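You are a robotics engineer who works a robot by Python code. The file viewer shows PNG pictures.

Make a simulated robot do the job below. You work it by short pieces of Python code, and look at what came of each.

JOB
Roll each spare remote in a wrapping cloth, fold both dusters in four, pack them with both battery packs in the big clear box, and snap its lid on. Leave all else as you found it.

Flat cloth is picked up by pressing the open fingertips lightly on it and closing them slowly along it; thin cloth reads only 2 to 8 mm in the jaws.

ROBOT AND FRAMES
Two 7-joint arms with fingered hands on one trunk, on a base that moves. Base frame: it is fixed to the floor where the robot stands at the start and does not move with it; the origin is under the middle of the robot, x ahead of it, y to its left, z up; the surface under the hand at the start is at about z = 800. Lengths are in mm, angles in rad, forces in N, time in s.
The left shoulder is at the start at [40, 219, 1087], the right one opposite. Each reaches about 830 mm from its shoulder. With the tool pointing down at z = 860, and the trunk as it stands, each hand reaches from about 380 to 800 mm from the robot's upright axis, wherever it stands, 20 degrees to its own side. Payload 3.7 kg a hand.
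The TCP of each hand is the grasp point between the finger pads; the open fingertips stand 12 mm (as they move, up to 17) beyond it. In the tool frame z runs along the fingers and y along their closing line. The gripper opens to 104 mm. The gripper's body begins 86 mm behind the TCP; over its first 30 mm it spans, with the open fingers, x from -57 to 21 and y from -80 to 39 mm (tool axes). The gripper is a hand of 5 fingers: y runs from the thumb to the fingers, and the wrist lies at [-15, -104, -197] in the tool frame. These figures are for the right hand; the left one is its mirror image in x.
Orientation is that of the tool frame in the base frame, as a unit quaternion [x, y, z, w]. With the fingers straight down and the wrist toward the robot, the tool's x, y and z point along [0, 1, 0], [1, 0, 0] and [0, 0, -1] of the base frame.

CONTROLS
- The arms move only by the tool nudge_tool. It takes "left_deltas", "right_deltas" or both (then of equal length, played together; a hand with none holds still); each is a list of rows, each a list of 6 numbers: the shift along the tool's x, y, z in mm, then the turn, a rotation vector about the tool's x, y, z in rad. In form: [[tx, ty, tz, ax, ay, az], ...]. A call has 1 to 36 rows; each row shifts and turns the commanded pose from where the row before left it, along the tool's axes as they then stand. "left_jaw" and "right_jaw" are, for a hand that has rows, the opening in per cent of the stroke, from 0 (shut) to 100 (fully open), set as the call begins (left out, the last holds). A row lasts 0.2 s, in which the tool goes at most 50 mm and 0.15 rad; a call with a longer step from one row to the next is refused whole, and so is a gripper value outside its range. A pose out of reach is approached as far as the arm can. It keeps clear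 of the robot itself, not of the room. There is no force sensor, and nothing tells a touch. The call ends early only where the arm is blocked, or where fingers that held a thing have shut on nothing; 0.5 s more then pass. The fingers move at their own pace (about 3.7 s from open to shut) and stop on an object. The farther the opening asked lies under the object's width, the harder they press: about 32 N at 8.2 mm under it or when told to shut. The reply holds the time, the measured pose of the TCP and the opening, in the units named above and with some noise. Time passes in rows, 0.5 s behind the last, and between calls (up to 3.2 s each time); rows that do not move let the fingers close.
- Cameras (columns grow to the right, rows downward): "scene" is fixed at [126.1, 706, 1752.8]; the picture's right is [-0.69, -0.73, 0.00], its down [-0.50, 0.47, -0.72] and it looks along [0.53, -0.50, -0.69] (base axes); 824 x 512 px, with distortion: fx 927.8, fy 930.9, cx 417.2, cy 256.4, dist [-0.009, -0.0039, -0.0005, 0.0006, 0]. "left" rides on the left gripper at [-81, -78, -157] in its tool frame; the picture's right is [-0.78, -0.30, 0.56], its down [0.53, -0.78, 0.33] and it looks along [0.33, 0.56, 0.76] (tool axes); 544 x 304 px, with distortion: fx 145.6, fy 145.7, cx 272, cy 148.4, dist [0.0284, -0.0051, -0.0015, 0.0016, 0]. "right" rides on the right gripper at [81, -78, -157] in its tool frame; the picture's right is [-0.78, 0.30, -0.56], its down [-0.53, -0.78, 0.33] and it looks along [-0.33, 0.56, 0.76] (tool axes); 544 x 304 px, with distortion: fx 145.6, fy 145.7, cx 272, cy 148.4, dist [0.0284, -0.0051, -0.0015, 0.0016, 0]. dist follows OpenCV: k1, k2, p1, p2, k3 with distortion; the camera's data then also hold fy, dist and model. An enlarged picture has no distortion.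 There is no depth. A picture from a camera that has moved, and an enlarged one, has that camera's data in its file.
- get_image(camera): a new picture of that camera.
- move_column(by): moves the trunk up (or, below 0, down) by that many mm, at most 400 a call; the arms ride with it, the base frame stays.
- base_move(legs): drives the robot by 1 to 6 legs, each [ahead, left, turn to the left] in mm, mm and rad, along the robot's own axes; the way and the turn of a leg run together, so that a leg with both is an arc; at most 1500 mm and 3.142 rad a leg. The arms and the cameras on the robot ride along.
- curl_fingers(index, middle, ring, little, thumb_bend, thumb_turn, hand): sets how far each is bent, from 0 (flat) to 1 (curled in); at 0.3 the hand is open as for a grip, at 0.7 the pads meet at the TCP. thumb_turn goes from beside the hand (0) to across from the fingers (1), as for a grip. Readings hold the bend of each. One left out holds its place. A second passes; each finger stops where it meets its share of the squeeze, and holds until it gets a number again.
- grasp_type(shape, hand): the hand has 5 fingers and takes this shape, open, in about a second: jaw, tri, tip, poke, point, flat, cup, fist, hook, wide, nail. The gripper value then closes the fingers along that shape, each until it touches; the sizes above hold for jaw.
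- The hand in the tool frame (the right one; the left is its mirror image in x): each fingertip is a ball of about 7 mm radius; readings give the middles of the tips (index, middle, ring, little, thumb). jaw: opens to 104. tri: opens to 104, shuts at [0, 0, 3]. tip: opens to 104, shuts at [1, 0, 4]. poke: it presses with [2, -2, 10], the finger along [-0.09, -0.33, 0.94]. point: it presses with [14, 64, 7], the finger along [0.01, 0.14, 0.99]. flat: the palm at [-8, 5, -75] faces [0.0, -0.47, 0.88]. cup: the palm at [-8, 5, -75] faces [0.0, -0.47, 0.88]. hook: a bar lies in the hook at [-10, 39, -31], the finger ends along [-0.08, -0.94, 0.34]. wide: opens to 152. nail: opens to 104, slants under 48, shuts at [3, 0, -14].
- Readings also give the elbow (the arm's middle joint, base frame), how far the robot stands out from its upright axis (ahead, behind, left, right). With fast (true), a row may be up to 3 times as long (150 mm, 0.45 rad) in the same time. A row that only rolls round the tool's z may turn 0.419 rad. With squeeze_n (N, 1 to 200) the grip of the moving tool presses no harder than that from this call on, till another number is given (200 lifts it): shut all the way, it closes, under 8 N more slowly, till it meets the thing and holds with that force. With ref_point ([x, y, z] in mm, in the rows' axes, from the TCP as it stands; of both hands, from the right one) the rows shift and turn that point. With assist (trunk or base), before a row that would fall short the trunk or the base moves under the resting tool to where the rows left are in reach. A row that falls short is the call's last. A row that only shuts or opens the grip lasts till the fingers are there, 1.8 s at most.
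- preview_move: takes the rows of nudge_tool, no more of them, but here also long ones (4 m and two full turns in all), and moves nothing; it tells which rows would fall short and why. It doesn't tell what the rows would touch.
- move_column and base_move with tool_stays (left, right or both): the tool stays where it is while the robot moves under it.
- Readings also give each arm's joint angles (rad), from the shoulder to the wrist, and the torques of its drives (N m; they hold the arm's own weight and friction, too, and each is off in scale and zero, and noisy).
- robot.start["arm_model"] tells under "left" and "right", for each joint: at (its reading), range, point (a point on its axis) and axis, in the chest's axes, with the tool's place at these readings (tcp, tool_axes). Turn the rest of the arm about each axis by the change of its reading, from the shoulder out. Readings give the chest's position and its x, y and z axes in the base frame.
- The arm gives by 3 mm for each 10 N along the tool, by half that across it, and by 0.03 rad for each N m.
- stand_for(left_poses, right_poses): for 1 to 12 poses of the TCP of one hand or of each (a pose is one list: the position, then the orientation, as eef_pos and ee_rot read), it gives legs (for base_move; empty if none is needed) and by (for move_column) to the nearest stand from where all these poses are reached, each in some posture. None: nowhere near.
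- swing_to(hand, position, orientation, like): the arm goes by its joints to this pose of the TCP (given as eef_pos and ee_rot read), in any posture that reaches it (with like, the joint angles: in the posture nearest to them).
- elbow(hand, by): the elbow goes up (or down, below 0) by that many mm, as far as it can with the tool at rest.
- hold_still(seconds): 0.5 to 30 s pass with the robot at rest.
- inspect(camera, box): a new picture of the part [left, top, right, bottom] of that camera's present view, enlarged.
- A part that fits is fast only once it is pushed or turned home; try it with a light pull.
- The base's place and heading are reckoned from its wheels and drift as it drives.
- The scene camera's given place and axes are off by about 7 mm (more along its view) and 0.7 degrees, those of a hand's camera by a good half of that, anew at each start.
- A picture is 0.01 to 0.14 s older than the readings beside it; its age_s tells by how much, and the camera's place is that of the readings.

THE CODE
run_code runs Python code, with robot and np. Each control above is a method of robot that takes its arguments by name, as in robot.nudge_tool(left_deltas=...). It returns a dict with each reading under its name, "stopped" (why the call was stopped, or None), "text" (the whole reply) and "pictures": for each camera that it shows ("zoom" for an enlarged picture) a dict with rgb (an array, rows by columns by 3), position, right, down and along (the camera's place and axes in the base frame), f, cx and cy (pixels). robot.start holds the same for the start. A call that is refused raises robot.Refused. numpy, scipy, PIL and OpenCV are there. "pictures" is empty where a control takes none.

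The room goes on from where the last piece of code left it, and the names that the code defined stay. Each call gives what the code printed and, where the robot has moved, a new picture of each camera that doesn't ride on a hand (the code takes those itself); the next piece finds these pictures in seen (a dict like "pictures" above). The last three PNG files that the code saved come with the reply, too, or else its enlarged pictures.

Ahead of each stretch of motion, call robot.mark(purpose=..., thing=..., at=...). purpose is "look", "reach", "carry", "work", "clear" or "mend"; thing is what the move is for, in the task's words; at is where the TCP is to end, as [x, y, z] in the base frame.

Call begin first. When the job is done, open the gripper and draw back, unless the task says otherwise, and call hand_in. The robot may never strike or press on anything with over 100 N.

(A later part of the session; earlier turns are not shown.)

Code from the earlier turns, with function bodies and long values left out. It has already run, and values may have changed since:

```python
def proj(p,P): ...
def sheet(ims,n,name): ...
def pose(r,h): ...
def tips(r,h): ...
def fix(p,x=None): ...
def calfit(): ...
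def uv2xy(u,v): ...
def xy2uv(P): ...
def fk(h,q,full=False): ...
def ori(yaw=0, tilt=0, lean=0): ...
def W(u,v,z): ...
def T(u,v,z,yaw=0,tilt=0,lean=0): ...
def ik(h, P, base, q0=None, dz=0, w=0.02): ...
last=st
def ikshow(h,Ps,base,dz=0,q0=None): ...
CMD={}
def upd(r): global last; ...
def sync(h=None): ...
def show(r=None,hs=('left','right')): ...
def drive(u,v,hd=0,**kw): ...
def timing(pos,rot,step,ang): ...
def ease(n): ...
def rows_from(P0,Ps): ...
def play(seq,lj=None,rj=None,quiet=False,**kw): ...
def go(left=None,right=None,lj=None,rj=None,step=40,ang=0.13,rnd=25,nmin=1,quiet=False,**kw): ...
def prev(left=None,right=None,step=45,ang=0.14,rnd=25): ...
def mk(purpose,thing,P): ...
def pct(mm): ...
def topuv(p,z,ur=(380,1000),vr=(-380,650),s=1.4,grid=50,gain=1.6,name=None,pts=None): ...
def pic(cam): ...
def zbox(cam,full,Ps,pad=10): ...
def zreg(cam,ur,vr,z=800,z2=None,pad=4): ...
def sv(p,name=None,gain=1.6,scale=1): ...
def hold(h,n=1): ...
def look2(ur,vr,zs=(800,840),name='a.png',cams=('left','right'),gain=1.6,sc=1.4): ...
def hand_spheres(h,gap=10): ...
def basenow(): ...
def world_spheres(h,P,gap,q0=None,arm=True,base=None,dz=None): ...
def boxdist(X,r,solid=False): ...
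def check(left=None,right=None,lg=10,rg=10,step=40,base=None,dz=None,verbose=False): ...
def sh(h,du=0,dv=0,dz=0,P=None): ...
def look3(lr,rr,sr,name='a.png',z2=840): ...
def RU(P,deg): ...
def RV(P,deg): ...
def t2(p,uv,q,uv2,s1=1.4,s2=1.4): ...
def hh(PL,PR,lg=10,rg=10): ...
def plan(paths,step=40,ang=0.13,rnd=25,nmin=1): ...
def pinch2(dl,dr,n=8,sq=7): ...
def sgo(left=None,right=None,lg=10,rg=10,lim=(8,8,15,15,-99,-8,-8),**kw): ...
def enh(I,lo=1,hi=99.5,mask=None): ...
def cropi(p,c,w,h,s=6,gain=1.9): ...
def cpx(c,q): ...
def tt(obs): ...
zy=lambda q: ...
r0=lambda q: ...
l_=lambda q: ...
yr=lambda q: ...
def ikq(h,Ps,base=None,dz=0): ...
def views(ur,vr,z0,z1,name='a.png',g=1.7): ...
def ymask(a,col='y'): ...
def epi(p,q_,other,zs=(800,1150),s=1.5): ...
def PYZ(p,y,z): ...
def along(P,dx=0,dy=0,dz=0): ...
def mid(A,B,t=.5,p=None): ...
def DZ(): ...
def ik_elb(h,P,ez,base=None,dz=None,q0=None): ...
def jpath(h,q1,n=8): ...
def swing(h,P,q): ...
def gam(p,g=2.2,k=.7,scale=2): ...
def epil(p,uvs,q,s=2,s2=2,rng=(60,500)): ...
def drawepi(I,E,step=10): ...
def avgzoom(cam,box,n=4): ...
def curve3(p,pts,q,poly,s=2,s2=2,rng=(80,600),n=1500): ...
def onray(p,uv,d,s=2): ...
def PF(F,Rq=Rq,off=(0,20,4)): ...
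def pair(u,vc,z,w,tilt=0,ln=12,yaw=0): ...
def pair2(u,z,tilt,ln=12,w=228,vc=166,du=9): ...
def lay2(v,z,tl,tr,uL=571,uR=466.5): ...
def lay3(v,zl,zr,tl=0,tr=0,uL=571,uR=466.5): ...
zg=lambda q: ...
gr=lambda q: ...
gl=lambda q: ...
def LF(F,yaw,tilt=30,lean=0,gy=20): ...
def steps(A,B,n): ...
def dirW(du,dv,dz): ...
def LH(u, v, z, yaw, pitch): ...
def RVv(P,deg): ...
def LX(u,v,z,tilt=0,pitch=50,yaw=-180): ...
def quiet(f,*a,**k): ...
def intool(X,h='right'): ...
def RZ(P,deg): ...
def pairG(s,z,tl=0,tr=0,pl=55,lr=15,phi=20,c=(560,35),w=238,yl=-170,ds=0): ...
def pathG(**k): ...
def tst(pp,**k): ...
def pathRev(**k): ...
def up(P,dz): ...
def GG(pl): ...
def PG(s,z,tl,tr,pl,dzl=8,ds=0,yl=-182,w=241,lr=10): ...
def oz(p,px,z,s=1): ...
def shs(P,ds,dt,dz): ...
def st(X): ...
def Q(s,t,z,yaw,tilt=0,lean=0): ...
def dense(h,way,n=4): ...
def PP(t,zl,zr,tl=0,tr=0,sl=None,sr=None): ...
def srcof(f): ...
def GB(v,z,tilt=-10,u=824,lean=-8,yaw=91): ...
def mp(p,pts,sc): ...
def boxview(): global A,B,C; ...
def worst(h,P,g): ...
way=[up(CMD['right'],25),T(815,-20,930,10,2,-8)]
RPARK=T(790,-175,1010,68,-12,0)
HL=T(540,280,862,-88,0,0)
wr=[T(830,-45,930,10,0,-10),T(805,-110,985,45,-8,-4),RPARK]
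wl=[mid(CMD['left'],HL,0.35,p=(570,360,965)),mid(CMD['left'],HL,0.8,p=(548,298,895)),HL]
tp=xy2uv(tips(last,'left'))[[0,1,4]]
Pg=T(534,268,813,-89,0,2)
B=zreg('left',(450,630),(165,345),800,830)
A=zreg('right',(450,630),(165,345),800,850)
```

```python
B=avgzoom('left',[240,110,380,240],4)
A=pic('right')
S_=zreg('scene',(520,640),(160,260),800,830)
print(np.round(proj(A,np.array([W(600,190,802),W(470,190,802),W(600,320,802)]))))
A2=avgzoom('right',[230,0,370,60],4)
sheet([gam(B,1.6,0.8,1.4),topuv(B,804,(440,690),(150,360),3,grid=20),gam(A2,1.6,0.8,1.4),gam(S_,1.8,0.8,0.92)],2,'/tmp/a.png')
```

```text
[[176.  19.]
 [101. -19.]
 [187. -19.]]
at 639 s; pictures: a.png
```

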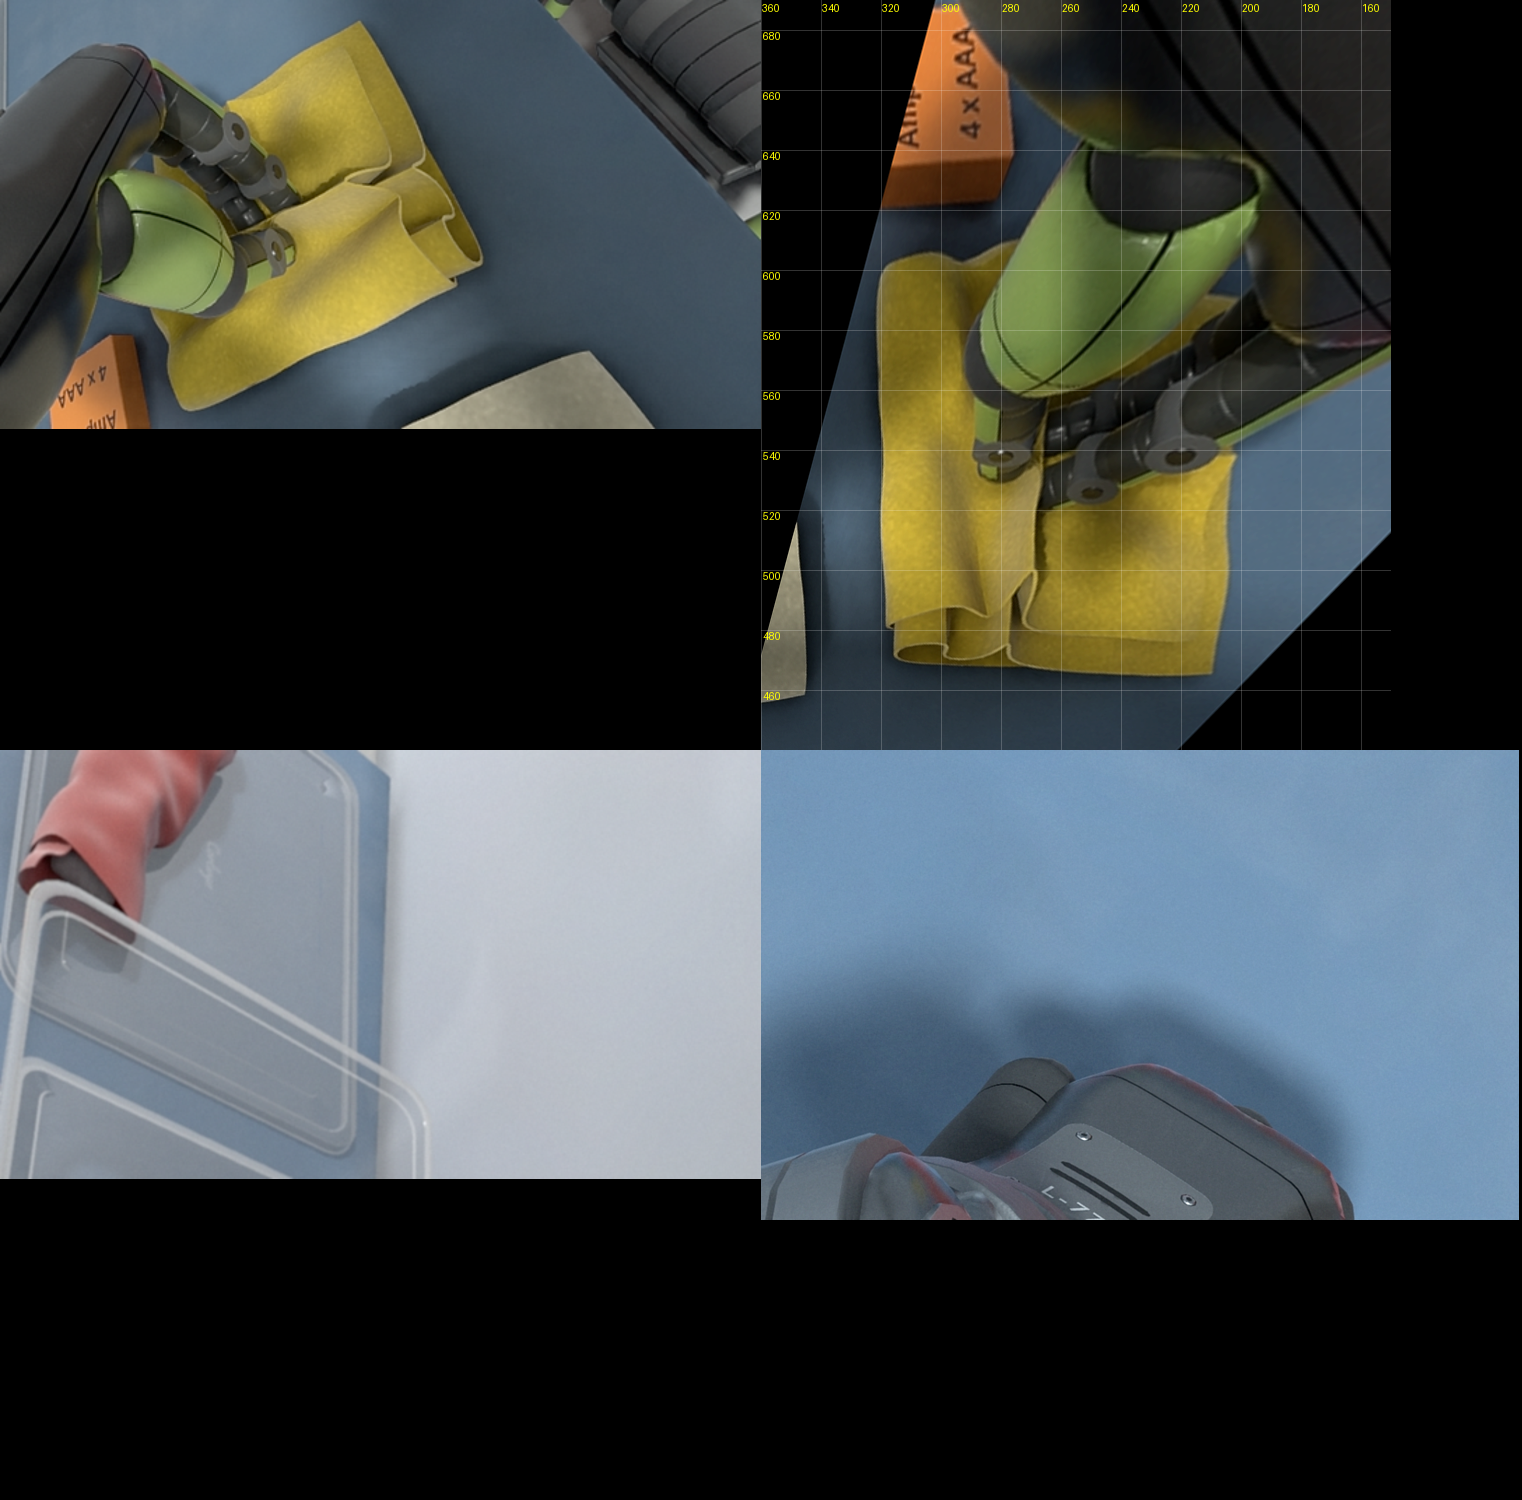

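```python
mk('mend','yellow duster',Pg)
play({'left':[Pg]*8},lj=pct(44))
B=avgzoom('left',[240,110,380,240],3)
A2=avgzoom('right',[130,0,230,50],3)
print(xy2uv(tips(last,'left'))[[0,1,4]].round(1))
sheet([gam(B,1.6,0.8,1.4),topuv(B,804,(440,640),(160,340),3,grid=20),gam(A2,1.6,0.8,1.4)],2,'/tmp/a.png')
```

```text
t 641.4 stopped None
  left [534.4 268.5 814. ] err [0.4 0.5 1. ] [-0.1  0.2 -0.1] gap 32.2 elb [ 357.  598. 1069.] q [0.58, 0.94, -1.13, 1.97, 1.34, -0.89, -0.79]
[[527.  239.4 809.6]
 [544.7 246.1 810.2]
 [534.4 288.4 812. ]]
at 641 s; pictures: scene, a.png
```

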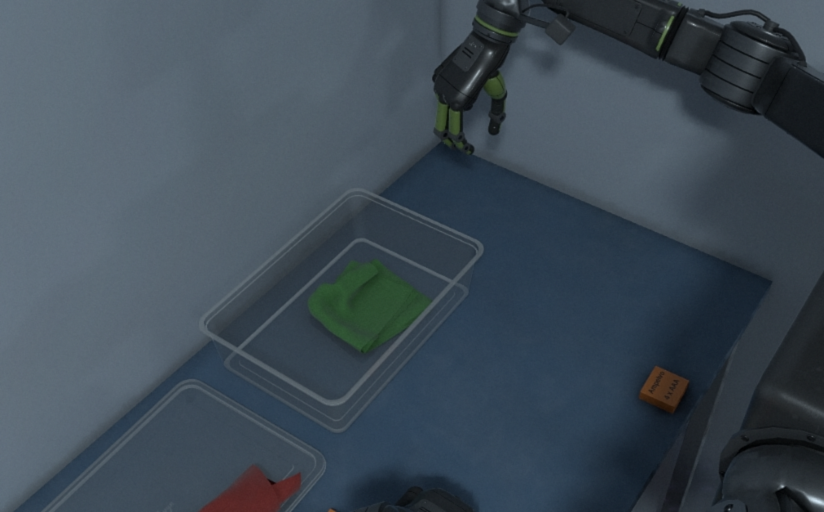

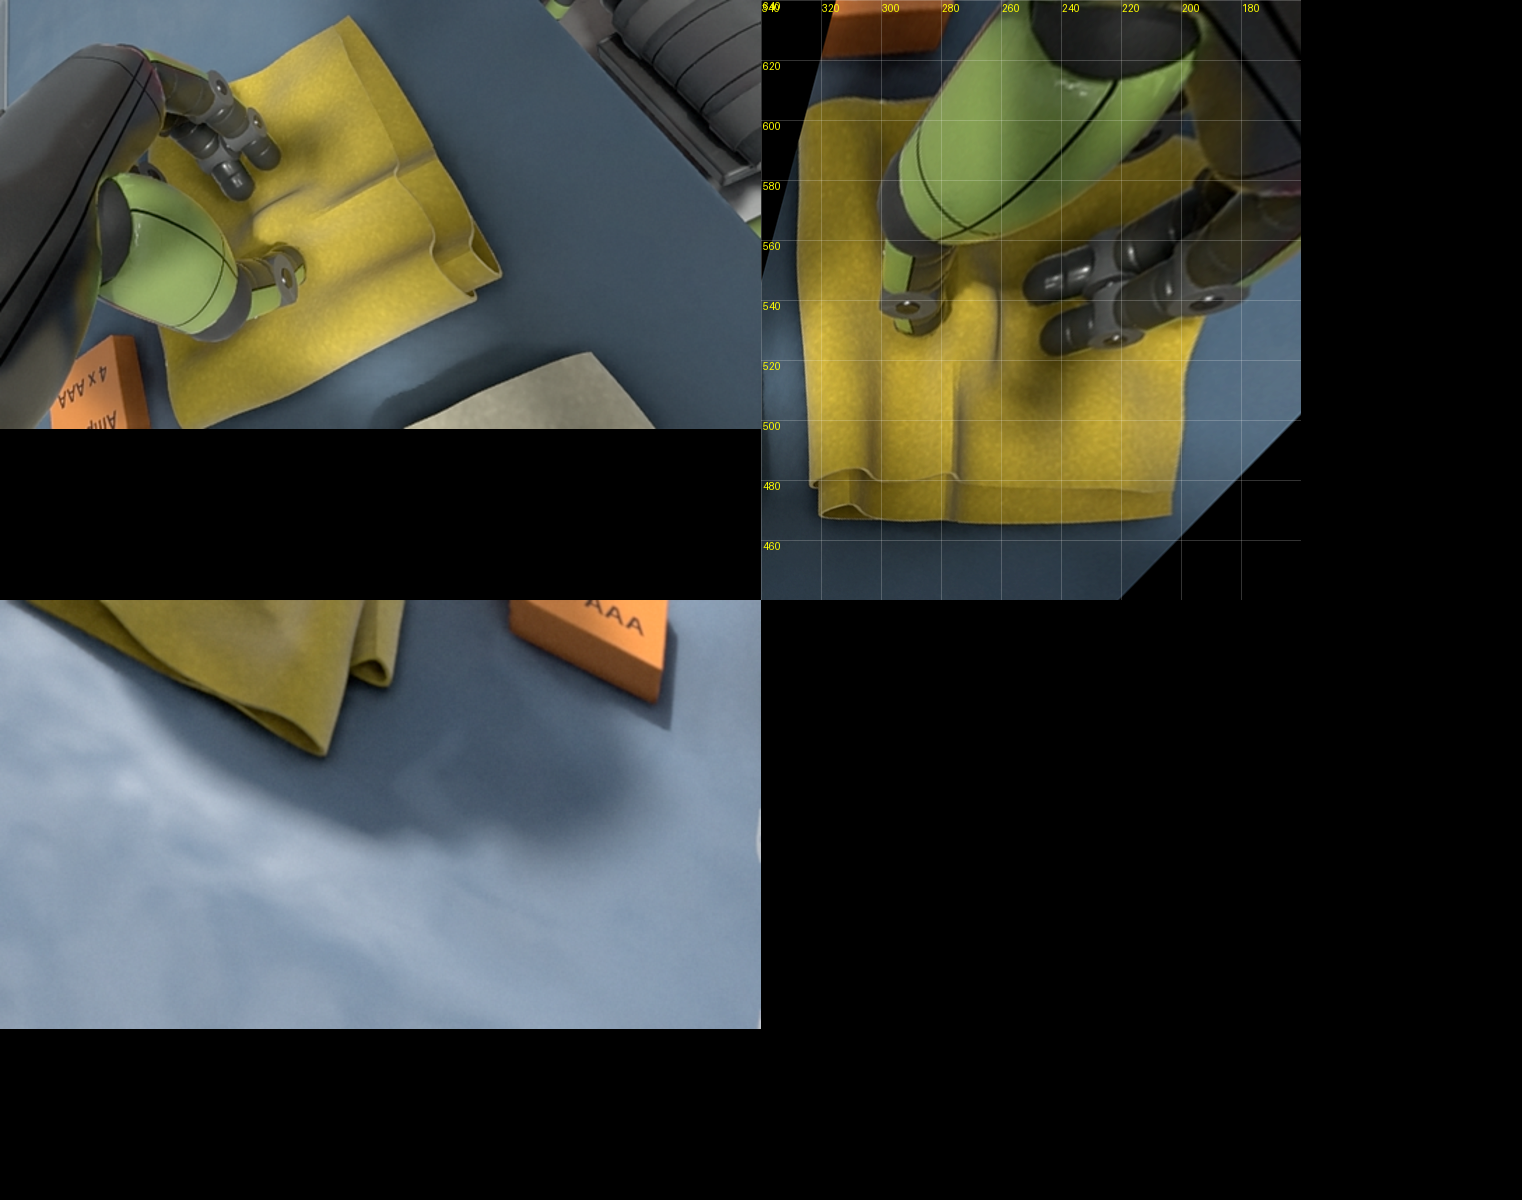

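```python
for nm,px,zs in [('top tube',(325,155),(805,812,820)),('bot tube',(390,86),(802,805)),('top edge',(150,62),(803,)),('pack2 corner',(657,103),(801,))]:
    print(nm,[np.round(oz(A2,px,z,1.4)).tolist() for z in zs])
for nm,px,z in [('top outer corner',(337,25),806),('top inner corner',(350,15),804)]: print(nm,np.round(oz(B,px,z,1.4)))
```

```text
top tube [[594.0, 188.0, 805.0], [596.0, 181.0, 812.0], [598.0, 173.0, 820.0]]
bot tube [[604.0, 230.0, 802.0], [605.0, 226.0, 805.0]]
top edge [[548.0, 193.0, 803.0]]
pack2 corner [[680.0, 285.0, 801.0]]
top outer corner [474. 206. 806.]
top inner corner [468. 204. 804.]
at 641 s; pictures: none, as the robot has not moved
```

```python
Pg=T(537,310,813,-89,0,2)
mk('reach','yellow duster',Pg)
way=[up(CMD['left'],22),up(Pg,24),Pg]
sgo(left=way,lg=40,lj=pct(37),lim=(12,5,22,15,0,-8,-2),step=14,rnd=8)
B=avgzoom('left',[240,110,380,240],2)
print(xy2uv(tips(last,'left'))[[0,1,4]].round(1))
sheet([gam(B,1.6,0.8,1.4),topuv(B,806,(440,640),(180,360),3,grid=20)],2,'/tmp/a.png')
```

```text
min: hands 453 box 120 wallR 44 wallB 113 table 40 ikL -0 ikR -0 rows [0, 0, 0, 0, 1, 1, 0] of 2
t 643.4 stopped None
  left [537.5 311.2 813.4] err [0.5 1.2 0.4] [-0.1  0.1 -0. ] gap 38.5 elb [ 342.  618. 1090.] q [0.58, 1.04, -1.11, 1.94, 1.48, -0.86, -0.95]
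[[530.  285.8 809.6]
 [547.5 286.4 809.2]
 [536.9 337.9 810.5]]
at 643 s; pictures: scene, a.png
```

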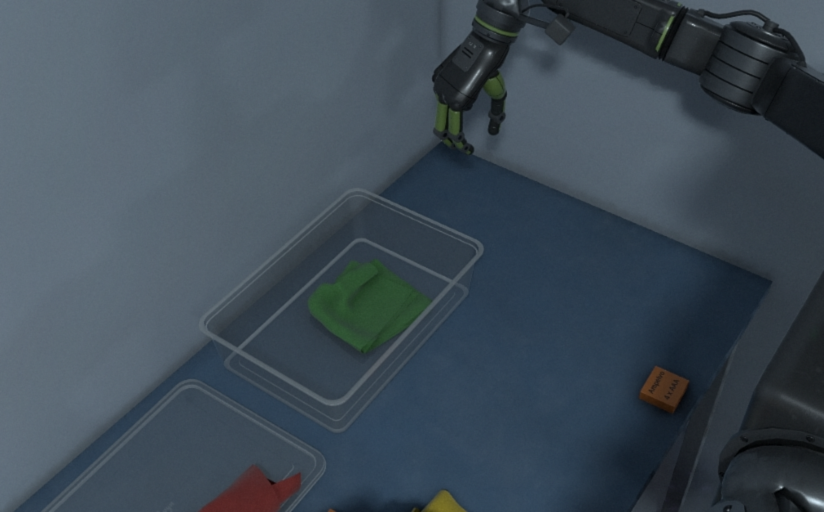

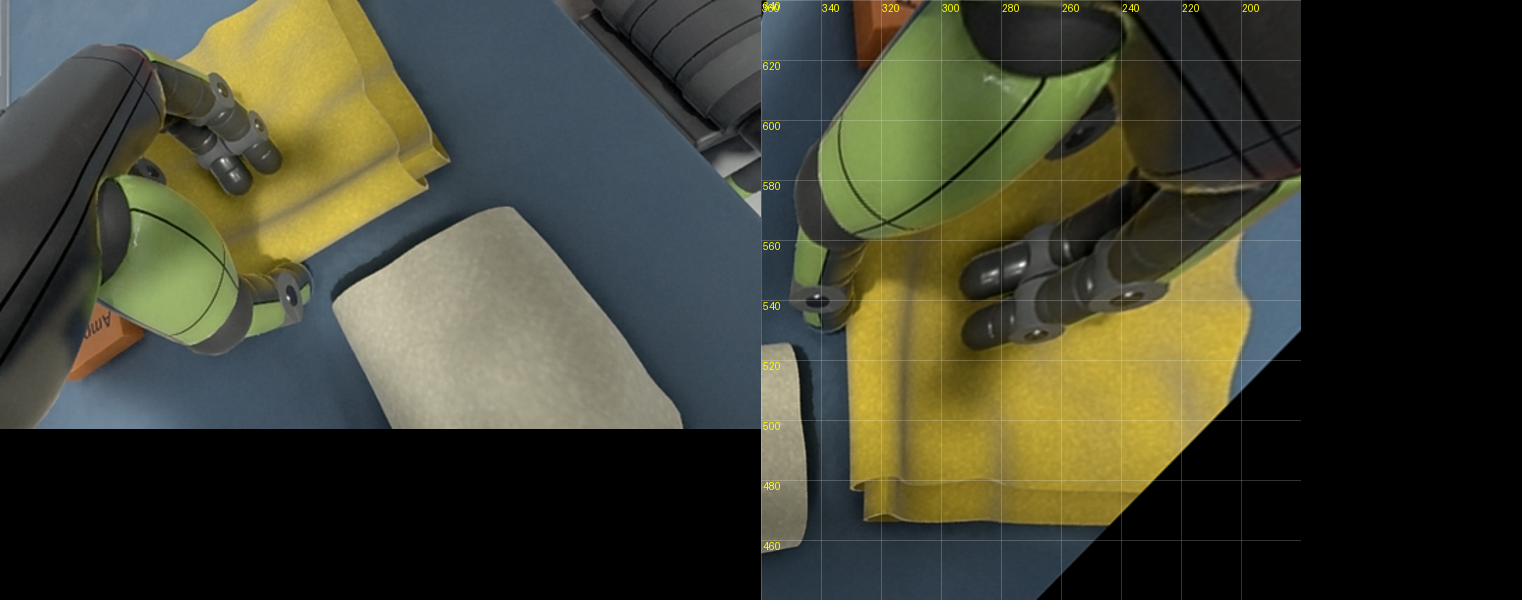

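```python
play({'left':[sh('left',0,0,-1.5)]},quiet=True)
pinch2((0,7,0),None,n=6,sq=9)
B=avgzoom('left',[240,110,380,240],3)
A2=avgzoom('right',[130,0,230,50],3)
sheet([gam(B,1.6,0.8,1.4),topuv(B,806,(440,640),(180,360),3,grid=20),gam(A2,1.6,0.8,1.4)],2,'/tmp/a.png')
```

```text
t 645.9 stopped None
  left [537.5 317.5 813.6] err [0.5 0.5 2.1] [-0.2  0.2 -0.1] gap 0.0 elb [ 339.  620. 1093.] q [0.57, 1.06, -1.11, 1.94, 1.5, -0.86, -0.98]
left sep [18.3 18.7] [[-8.5, 4.6, 4.6], [8.3, 5.0, 5.8], [0.6, -13.7, 3.8]]
at 646 s; pictures: scene, a.png
```

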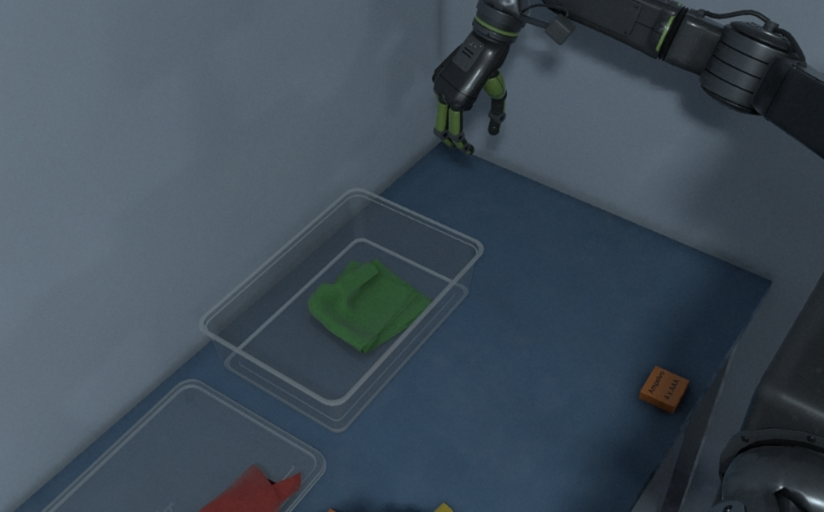

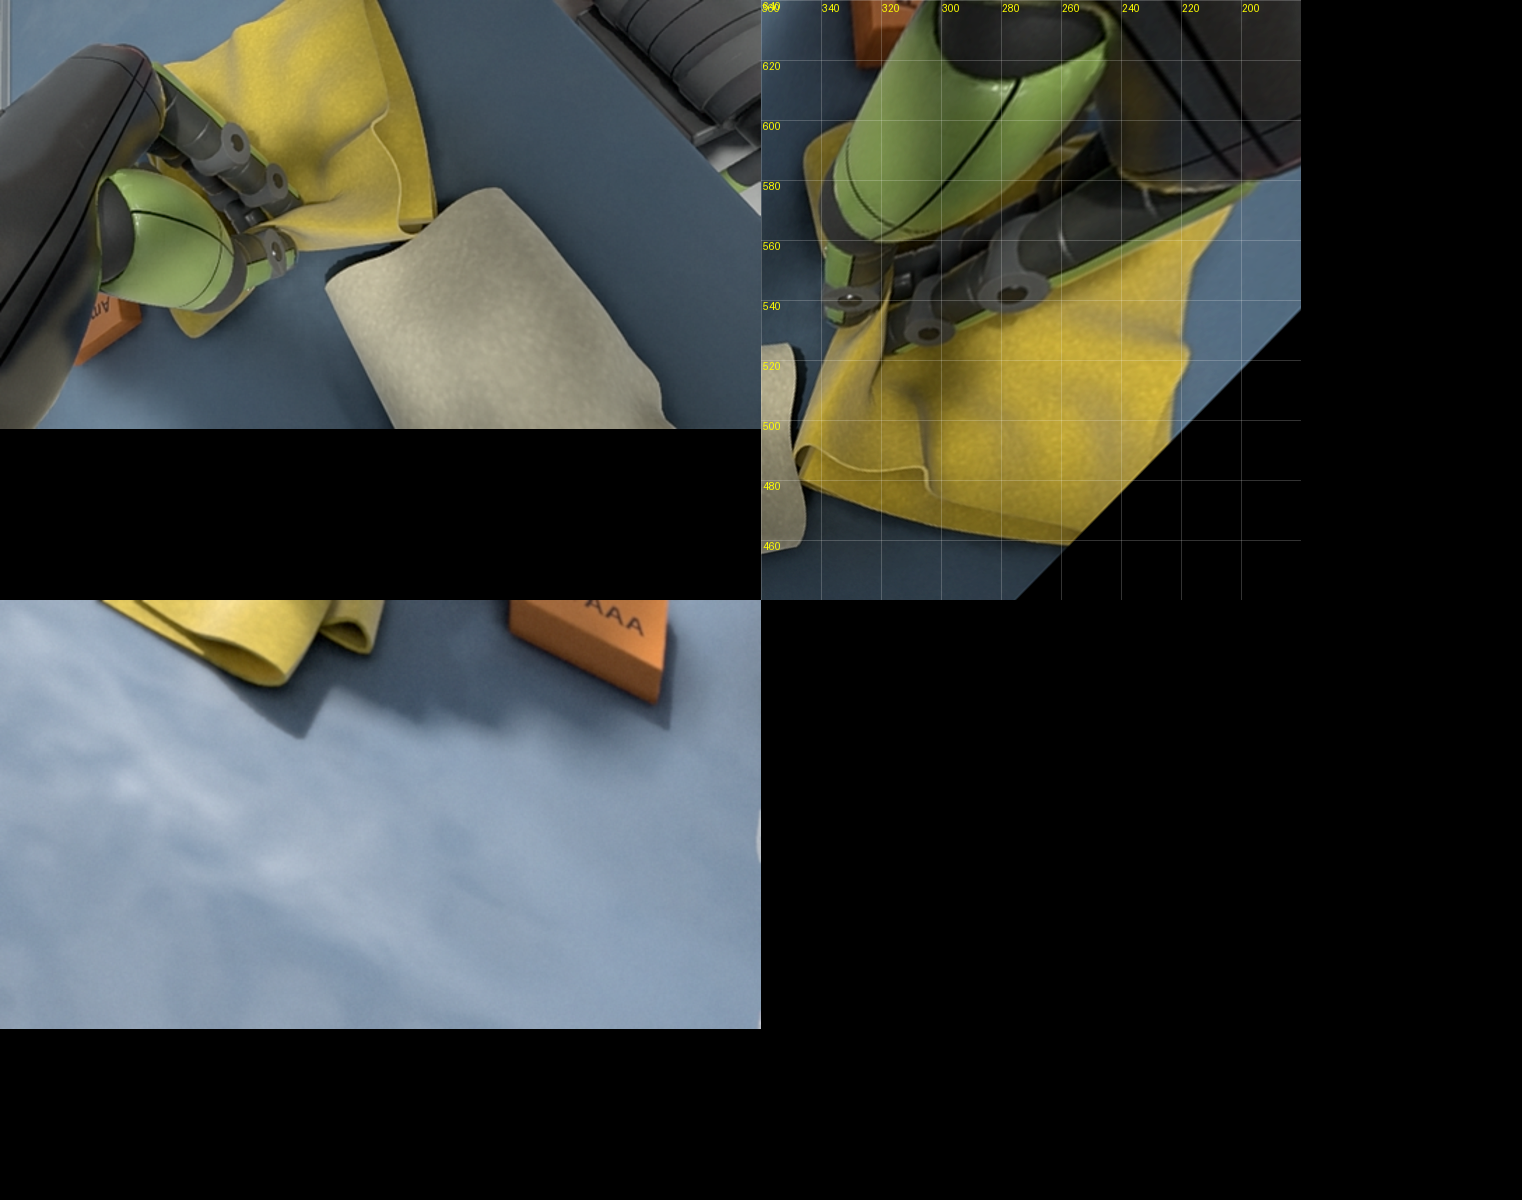

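```python
way=[T(537,305,860,-89,0,0),T(545,262,940,-80,0,0),T(600,185,1000,-40,0,0)]
mk('carry','yellow duster',way[-1])
sgo(left=way,lim=(12,5,22,15,0,-8,-2),step=24,rnd=20)
upd(robot.hold_still(seconds=0.6))
V=views((510,690),(100,270),840,1005,'/tmp/v.png',1.7)
print(last['left_fingertips'])
```

```text
min: hands 328 box 120 wallR 44 wallB 113 table 56 ikL -0 ikR -0 rows [10, 0, 0, 0, 0, 4, 0] of 11
t 649.5 stopped None
  left [ 600.5  185.8 1000.2] err [0.5 0.8 0.2] [ 0.2 -0.  -0.1] gap 0.0 elb [ 463.  531. 1094.] q [0.98, 0.65, -1.04, 2.24, 0.87, -1.45, 0.65]
[[-9.5, 0.8, 4.1], [9.3, 4.0, 5.3], [25.0, -5.2, -65.8], [37.2, -5.7, -71.4], [1.1, -11.1, 4.5]]
at 650 s; pictures: scene, v.png
```

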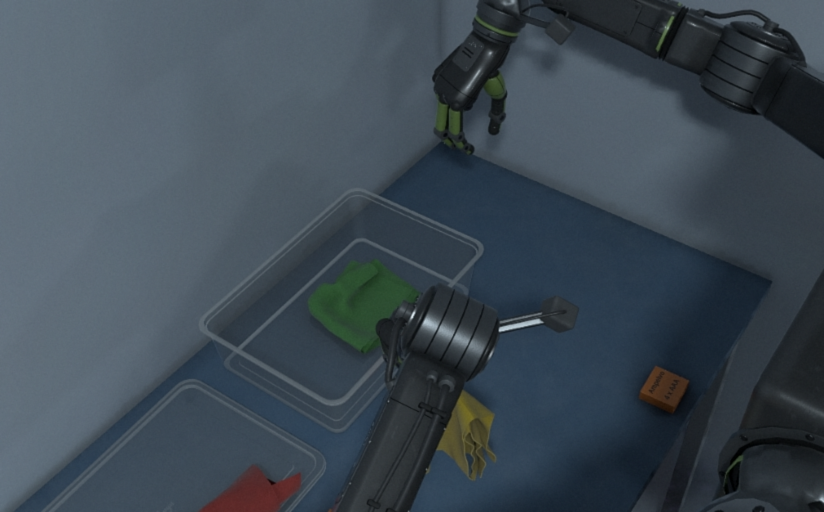

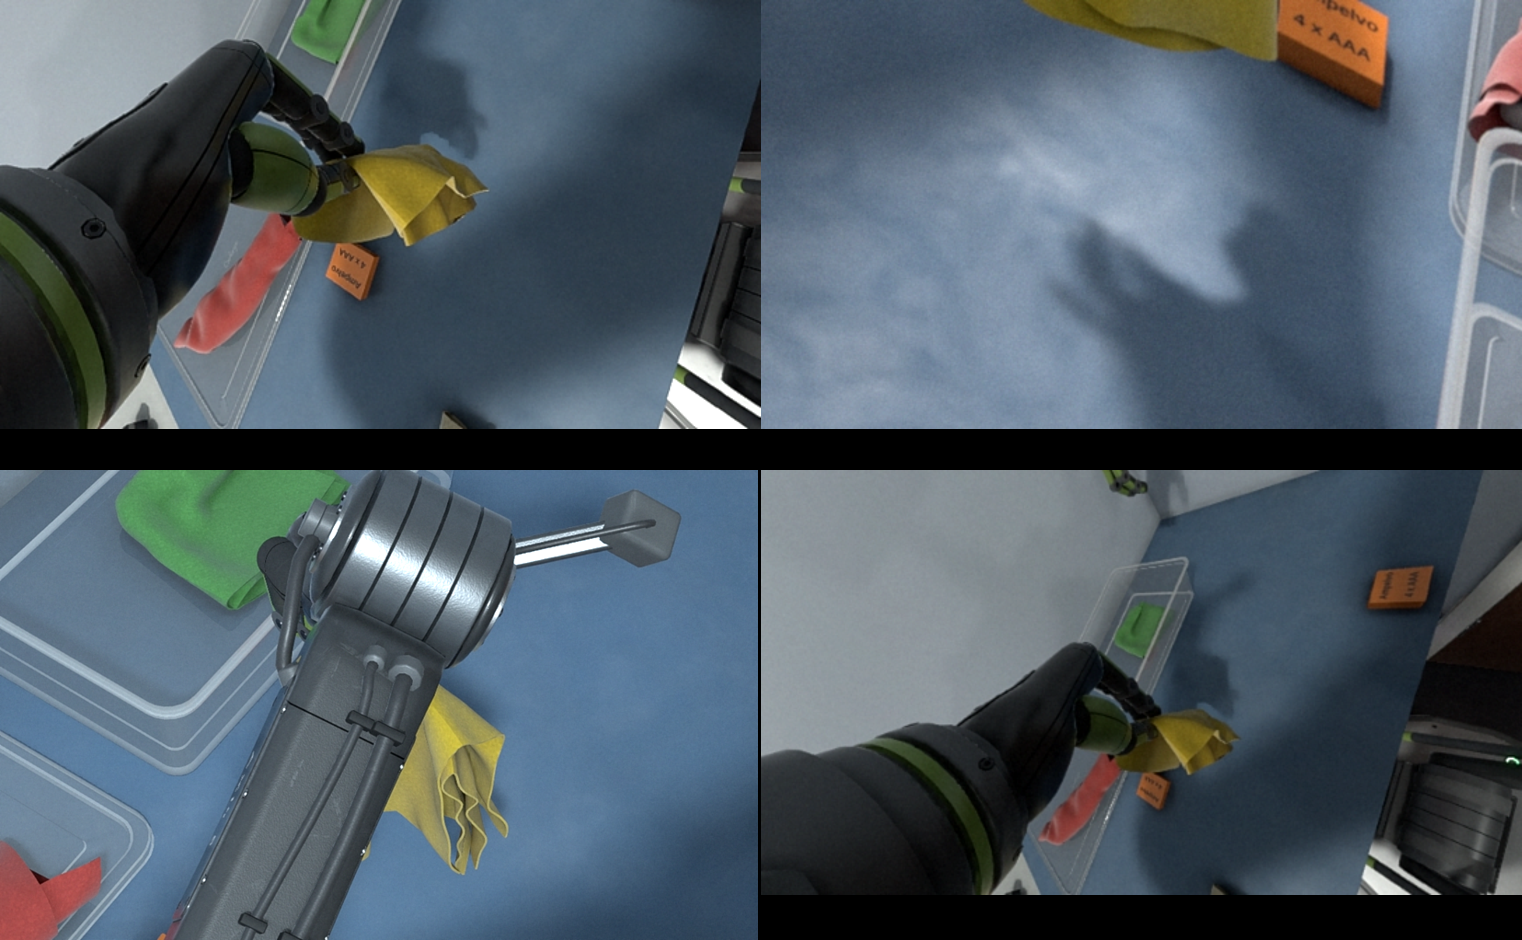

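```python
C=avgzoom('scene',[425,380,515,490],4)
B=avgzoom('left',[255,150,365,235],4)
sheet([gam(C,2.0,0.7,1.4),gam(B,2,0.7,2.1)],1,'/tmp/a.png')
```

```text
at 650 s; pictures: a.png
```

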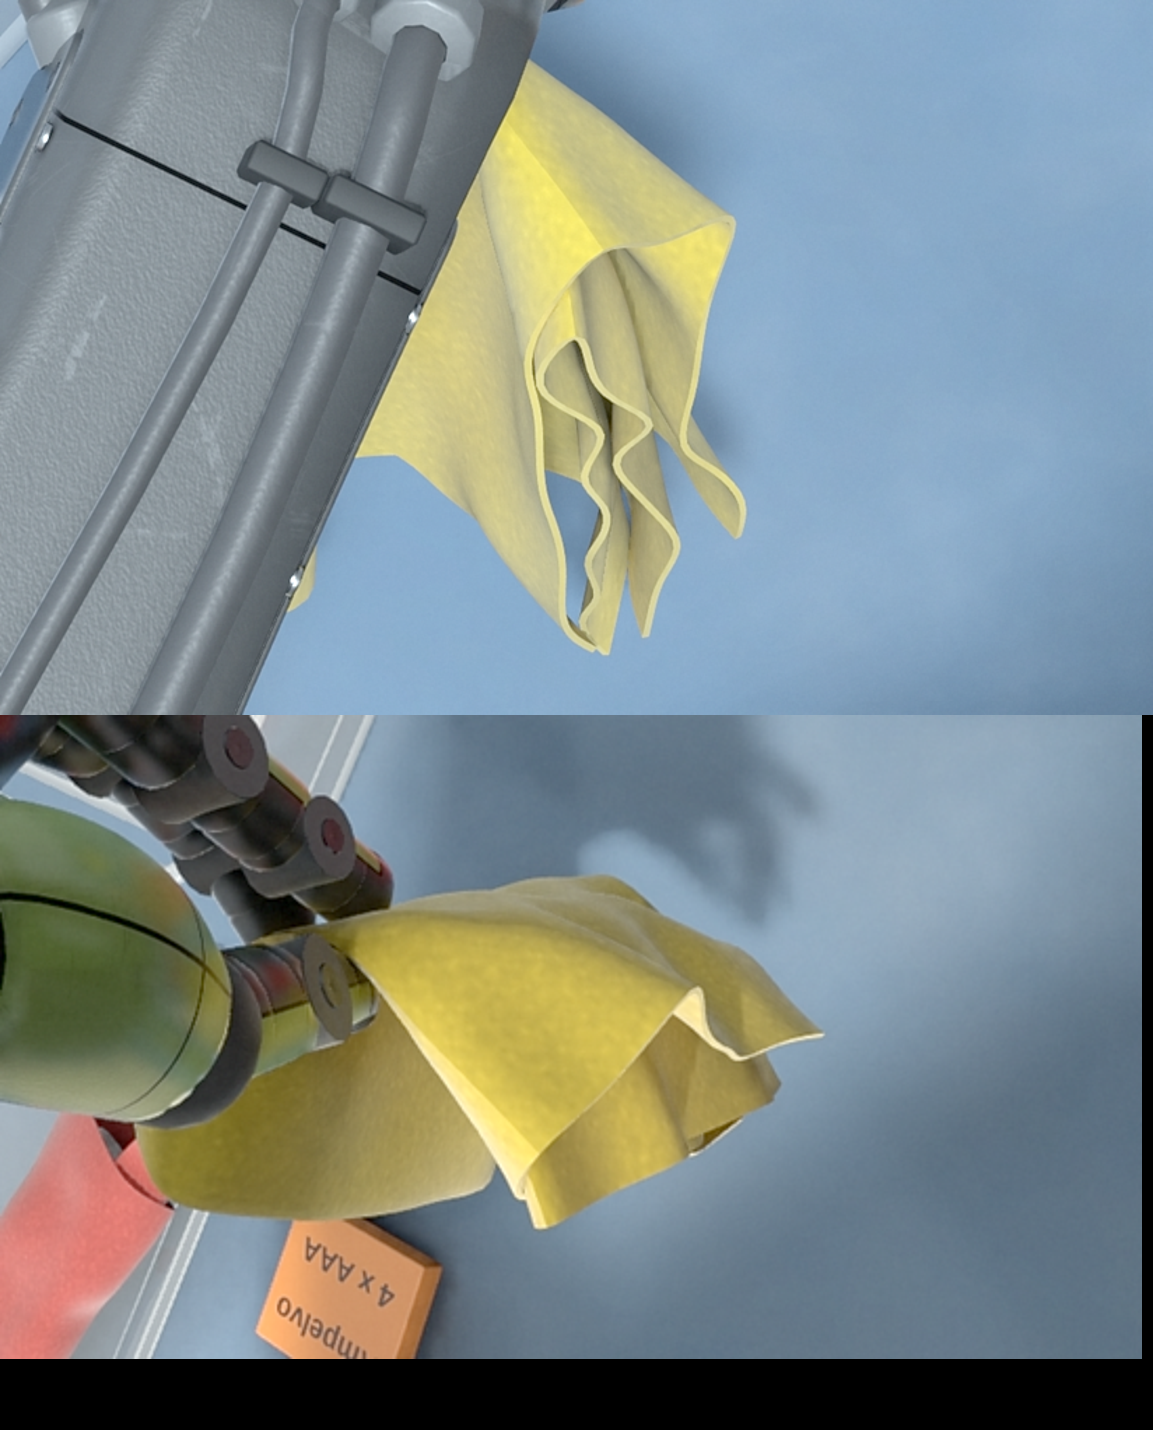

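```python
way=[T(665,138,1000,-3,-5),T(745,131,985,0,-8),T(805,130,945,0,-8),T(848,130,890,0,-5),T(868,130,852,0,-2)]
print(quiet(check,left=way+[T(880,130,826,0,2)],lg=28)[0])
mk('carry','yellow duster',T(878,130,826))
sgo(left=way,lim=(12,5,22,15,0,-2,-2),step=24,rnd=20)
def boxviewL(ur=(740,940),vr=(40,220)):
    global A,B,C
    B=zreg('left',ur,vr,800,840)
    A=zreg('right',ur,vr,800,840)
    C=zreg('scene',ur,vr,800,840)
    sheet([gam(B,1.8,0.7,1.4),topuv(B,807,(730,950),(vr[0]-10,vr[1]+10),2.6),gam(A,1.6,0.8,1.4),gam(C,1.8,0.7,0.92)],2,'/tmp/a.png')
boxviewL()
```

```text
min: hands 155 box 15 wallR 44 wallB 47 table 52 ikL -0 ikR -0 rows [11, 13, 0, 13, 13, 13, 0] of 14
min: hands 155 box 25 wallR 44 wallB 60 table 80 ikL -0 ikR -0 rows [11, 12, 0, 12, 12, 11, 0] of 13
t 655.2 stopped None
  left [868.1 130.2 851.8] err [ 0.1  0.2 -0.2] [0.  0.3 0.1] gap 0.0 elb [ 530.  312. 1112.] q [1.16, -0.07, -1.29, 0.62, 0.63, -0.96, 0.85]
at 655 s; pictures: scene, a.png
```

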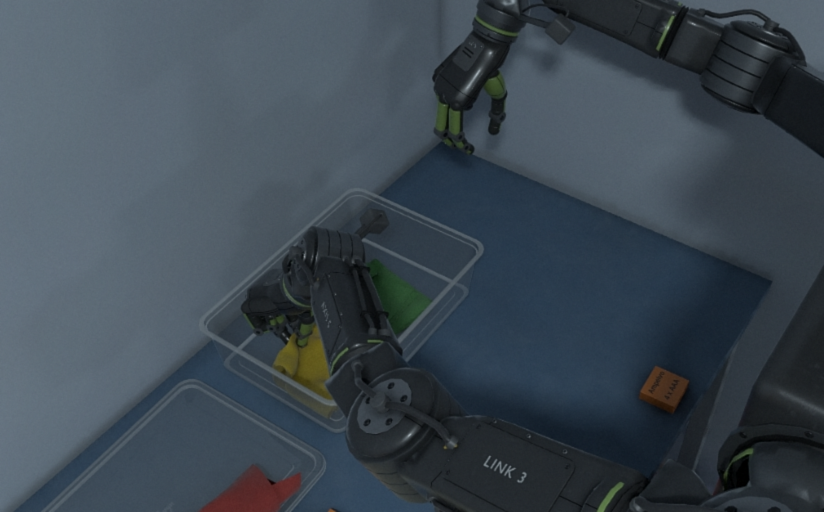

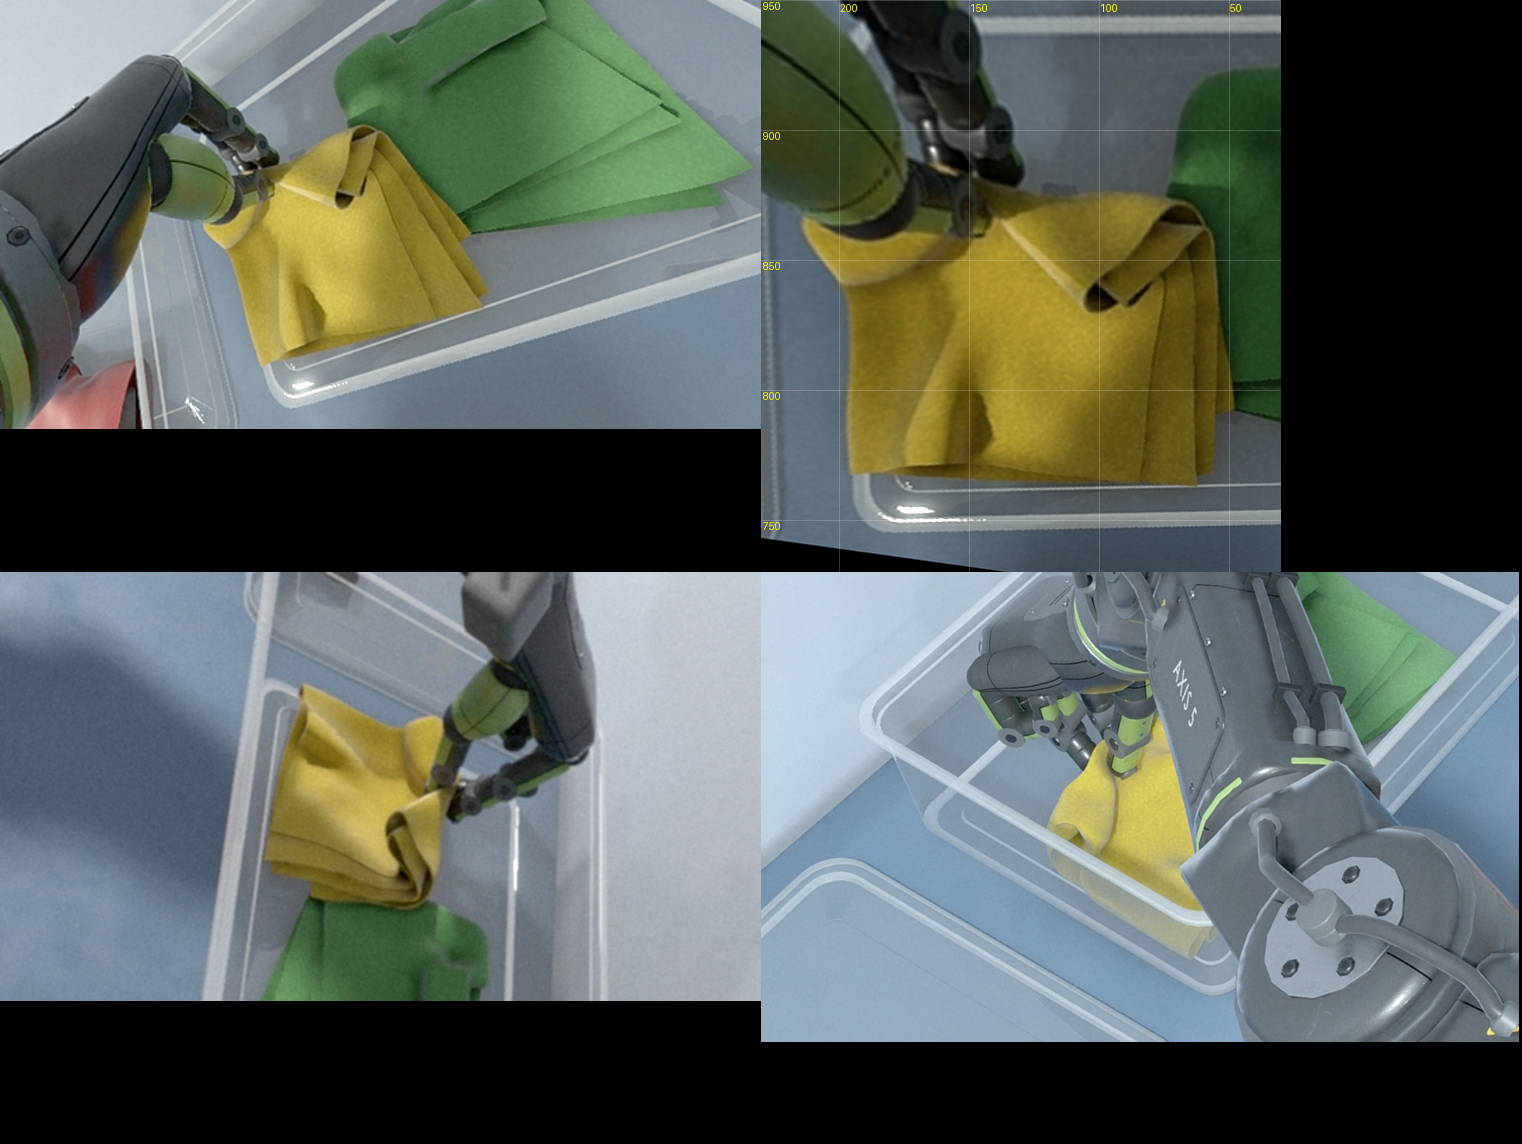

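```python
Pe=T(893,127,830,0,12)
mk('carry','yellow duster',Pe)
sgo(left=[Pe],lg=26,lim=(12,6,22,15,0,-2,-2),step=12)
play({'left':[Pe]*3},lj=pct(22))
way=[T(899,127,862,0,18),T(880,135,930,-5,14)]
mk('clear','yellow duster',way[-1])
sgo(left=way,lg=24,lim=(12,6,22,15,0,-2,-2),step=18,rnd=12)
boxviewL()
```

```text
min: hands 159 box 9 wallR 44 wallB 41 table 49 ikL -0 ikR -0 rows [0, 1, 0, 1, 1, 1, 0] of 2
t 656.4 stopped None
  left [893.4 127.1 830. ] err [0.4 0.1 0. ] [-0.1 -0.2  0.3] gap 0.0 elb [ 523.  312. 1097.] q [1.11, -0.07, -1.47, 0.61, 0.37, -0.73, 1.18]
t 657.8 stopped None
  left [893.4 126.8 829.7] err [ 0.4 -0.2 -0.3] [-0.1 -0.2  0.3] gap 23.3 elb [ 523.  312. 1097.] q [1.11, -0.07, -1.47, 0.61, 0.37, -0.73, 1.19]
min: hands 161 box 10 wallR 44 wallB 41 table 64 ikL -0 ikR -0 rows [1, 0, 0, 0, 0, 1, 0] of 4
t 659.8 stopped None
  left [879.9 135.7 930.9] err [-0.1  0.7  0.9] [0. 0. 0.] gap 23.3 elb [ 539.  386. 1133.] q [1.24, 0.17, -1.45, 1.1, 0.46, -0.96, 1.14]
at 660 s; pictures: scene, a.png
```

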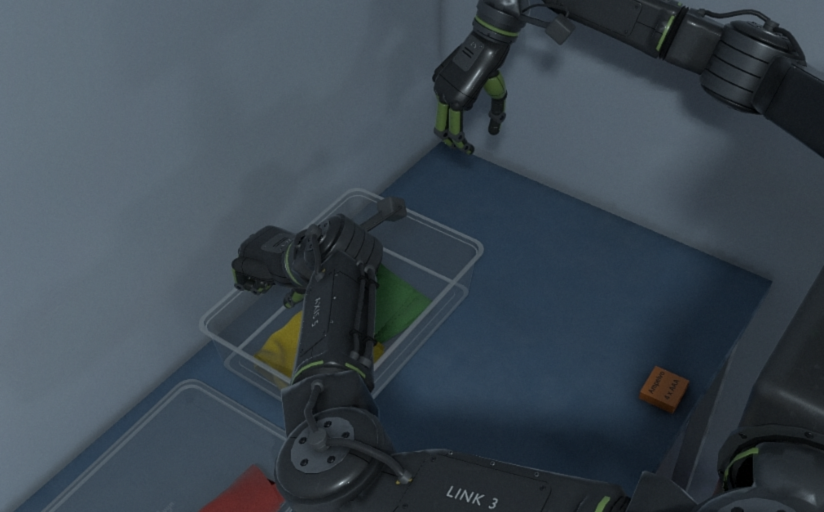

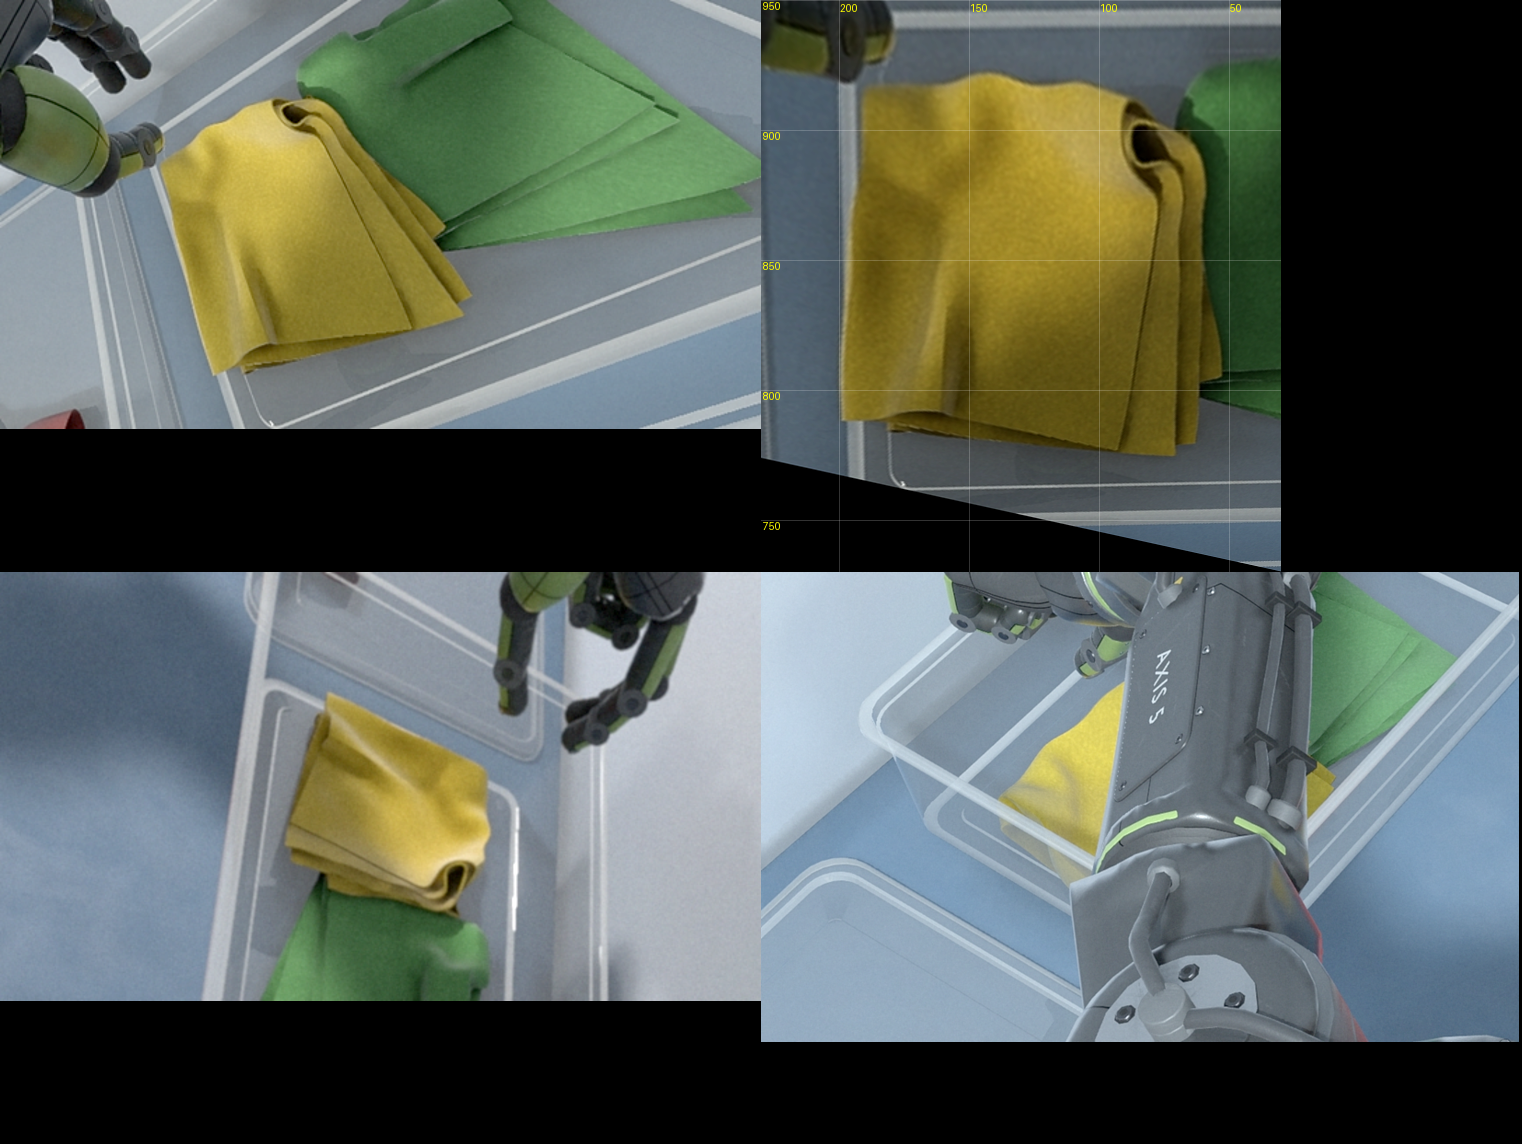

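```python
H=T(768,400,885,0,0,0)
mk('reach','white remote rolled in the red cloth',T(768,400,828))
sgo(left=[T(830,260,950,-2,6),H],lg=62,lj=pct(62),lim=(12,6,22,15,0,-2,-2),step=36,rnd=30)
B=zreg('left',(700,850),(260,540),805,850)
C=zreg('scene',(700,850),(260,440),805,850)
A=zreg('right',(700,850),(260,540),805,850)
tp=xy2uv(tips(last,'left'))[[0,1,4]]; print(tp.round(1))
sheet([gam(B,1.6,0.8,1.4),topuv(B,822,(690,860),(250,550),2.5,grid=20,pts=tp),gam(A,1.6,0.8,1.4),gam(C,1.8,0.7,0.92)],2,'/tmp/a.png')
```

```text
min: hands 189 box 42 wallR 44 wallB 47 table 112 ikL -0 ikR -0 rows [0, 2, 0, 0, 9, 1, 0] of 10
t 663.0 stopped None
  left [768.7 400.4 885.4] err [0.7 0.4 0.4] [ 0.1 -0.1  0.1] gap 60.7 elb [ 433.  590. 1146.] q [1.13, 0.9, -1.43, 1.62, 0.77, -0.93, 0.94]
[[806.  391.6 880.7]
 [807.1 408.1 881.2]
 [730.6 399.9 883. ]]
at 663 s; pictures: scene, a.png
```

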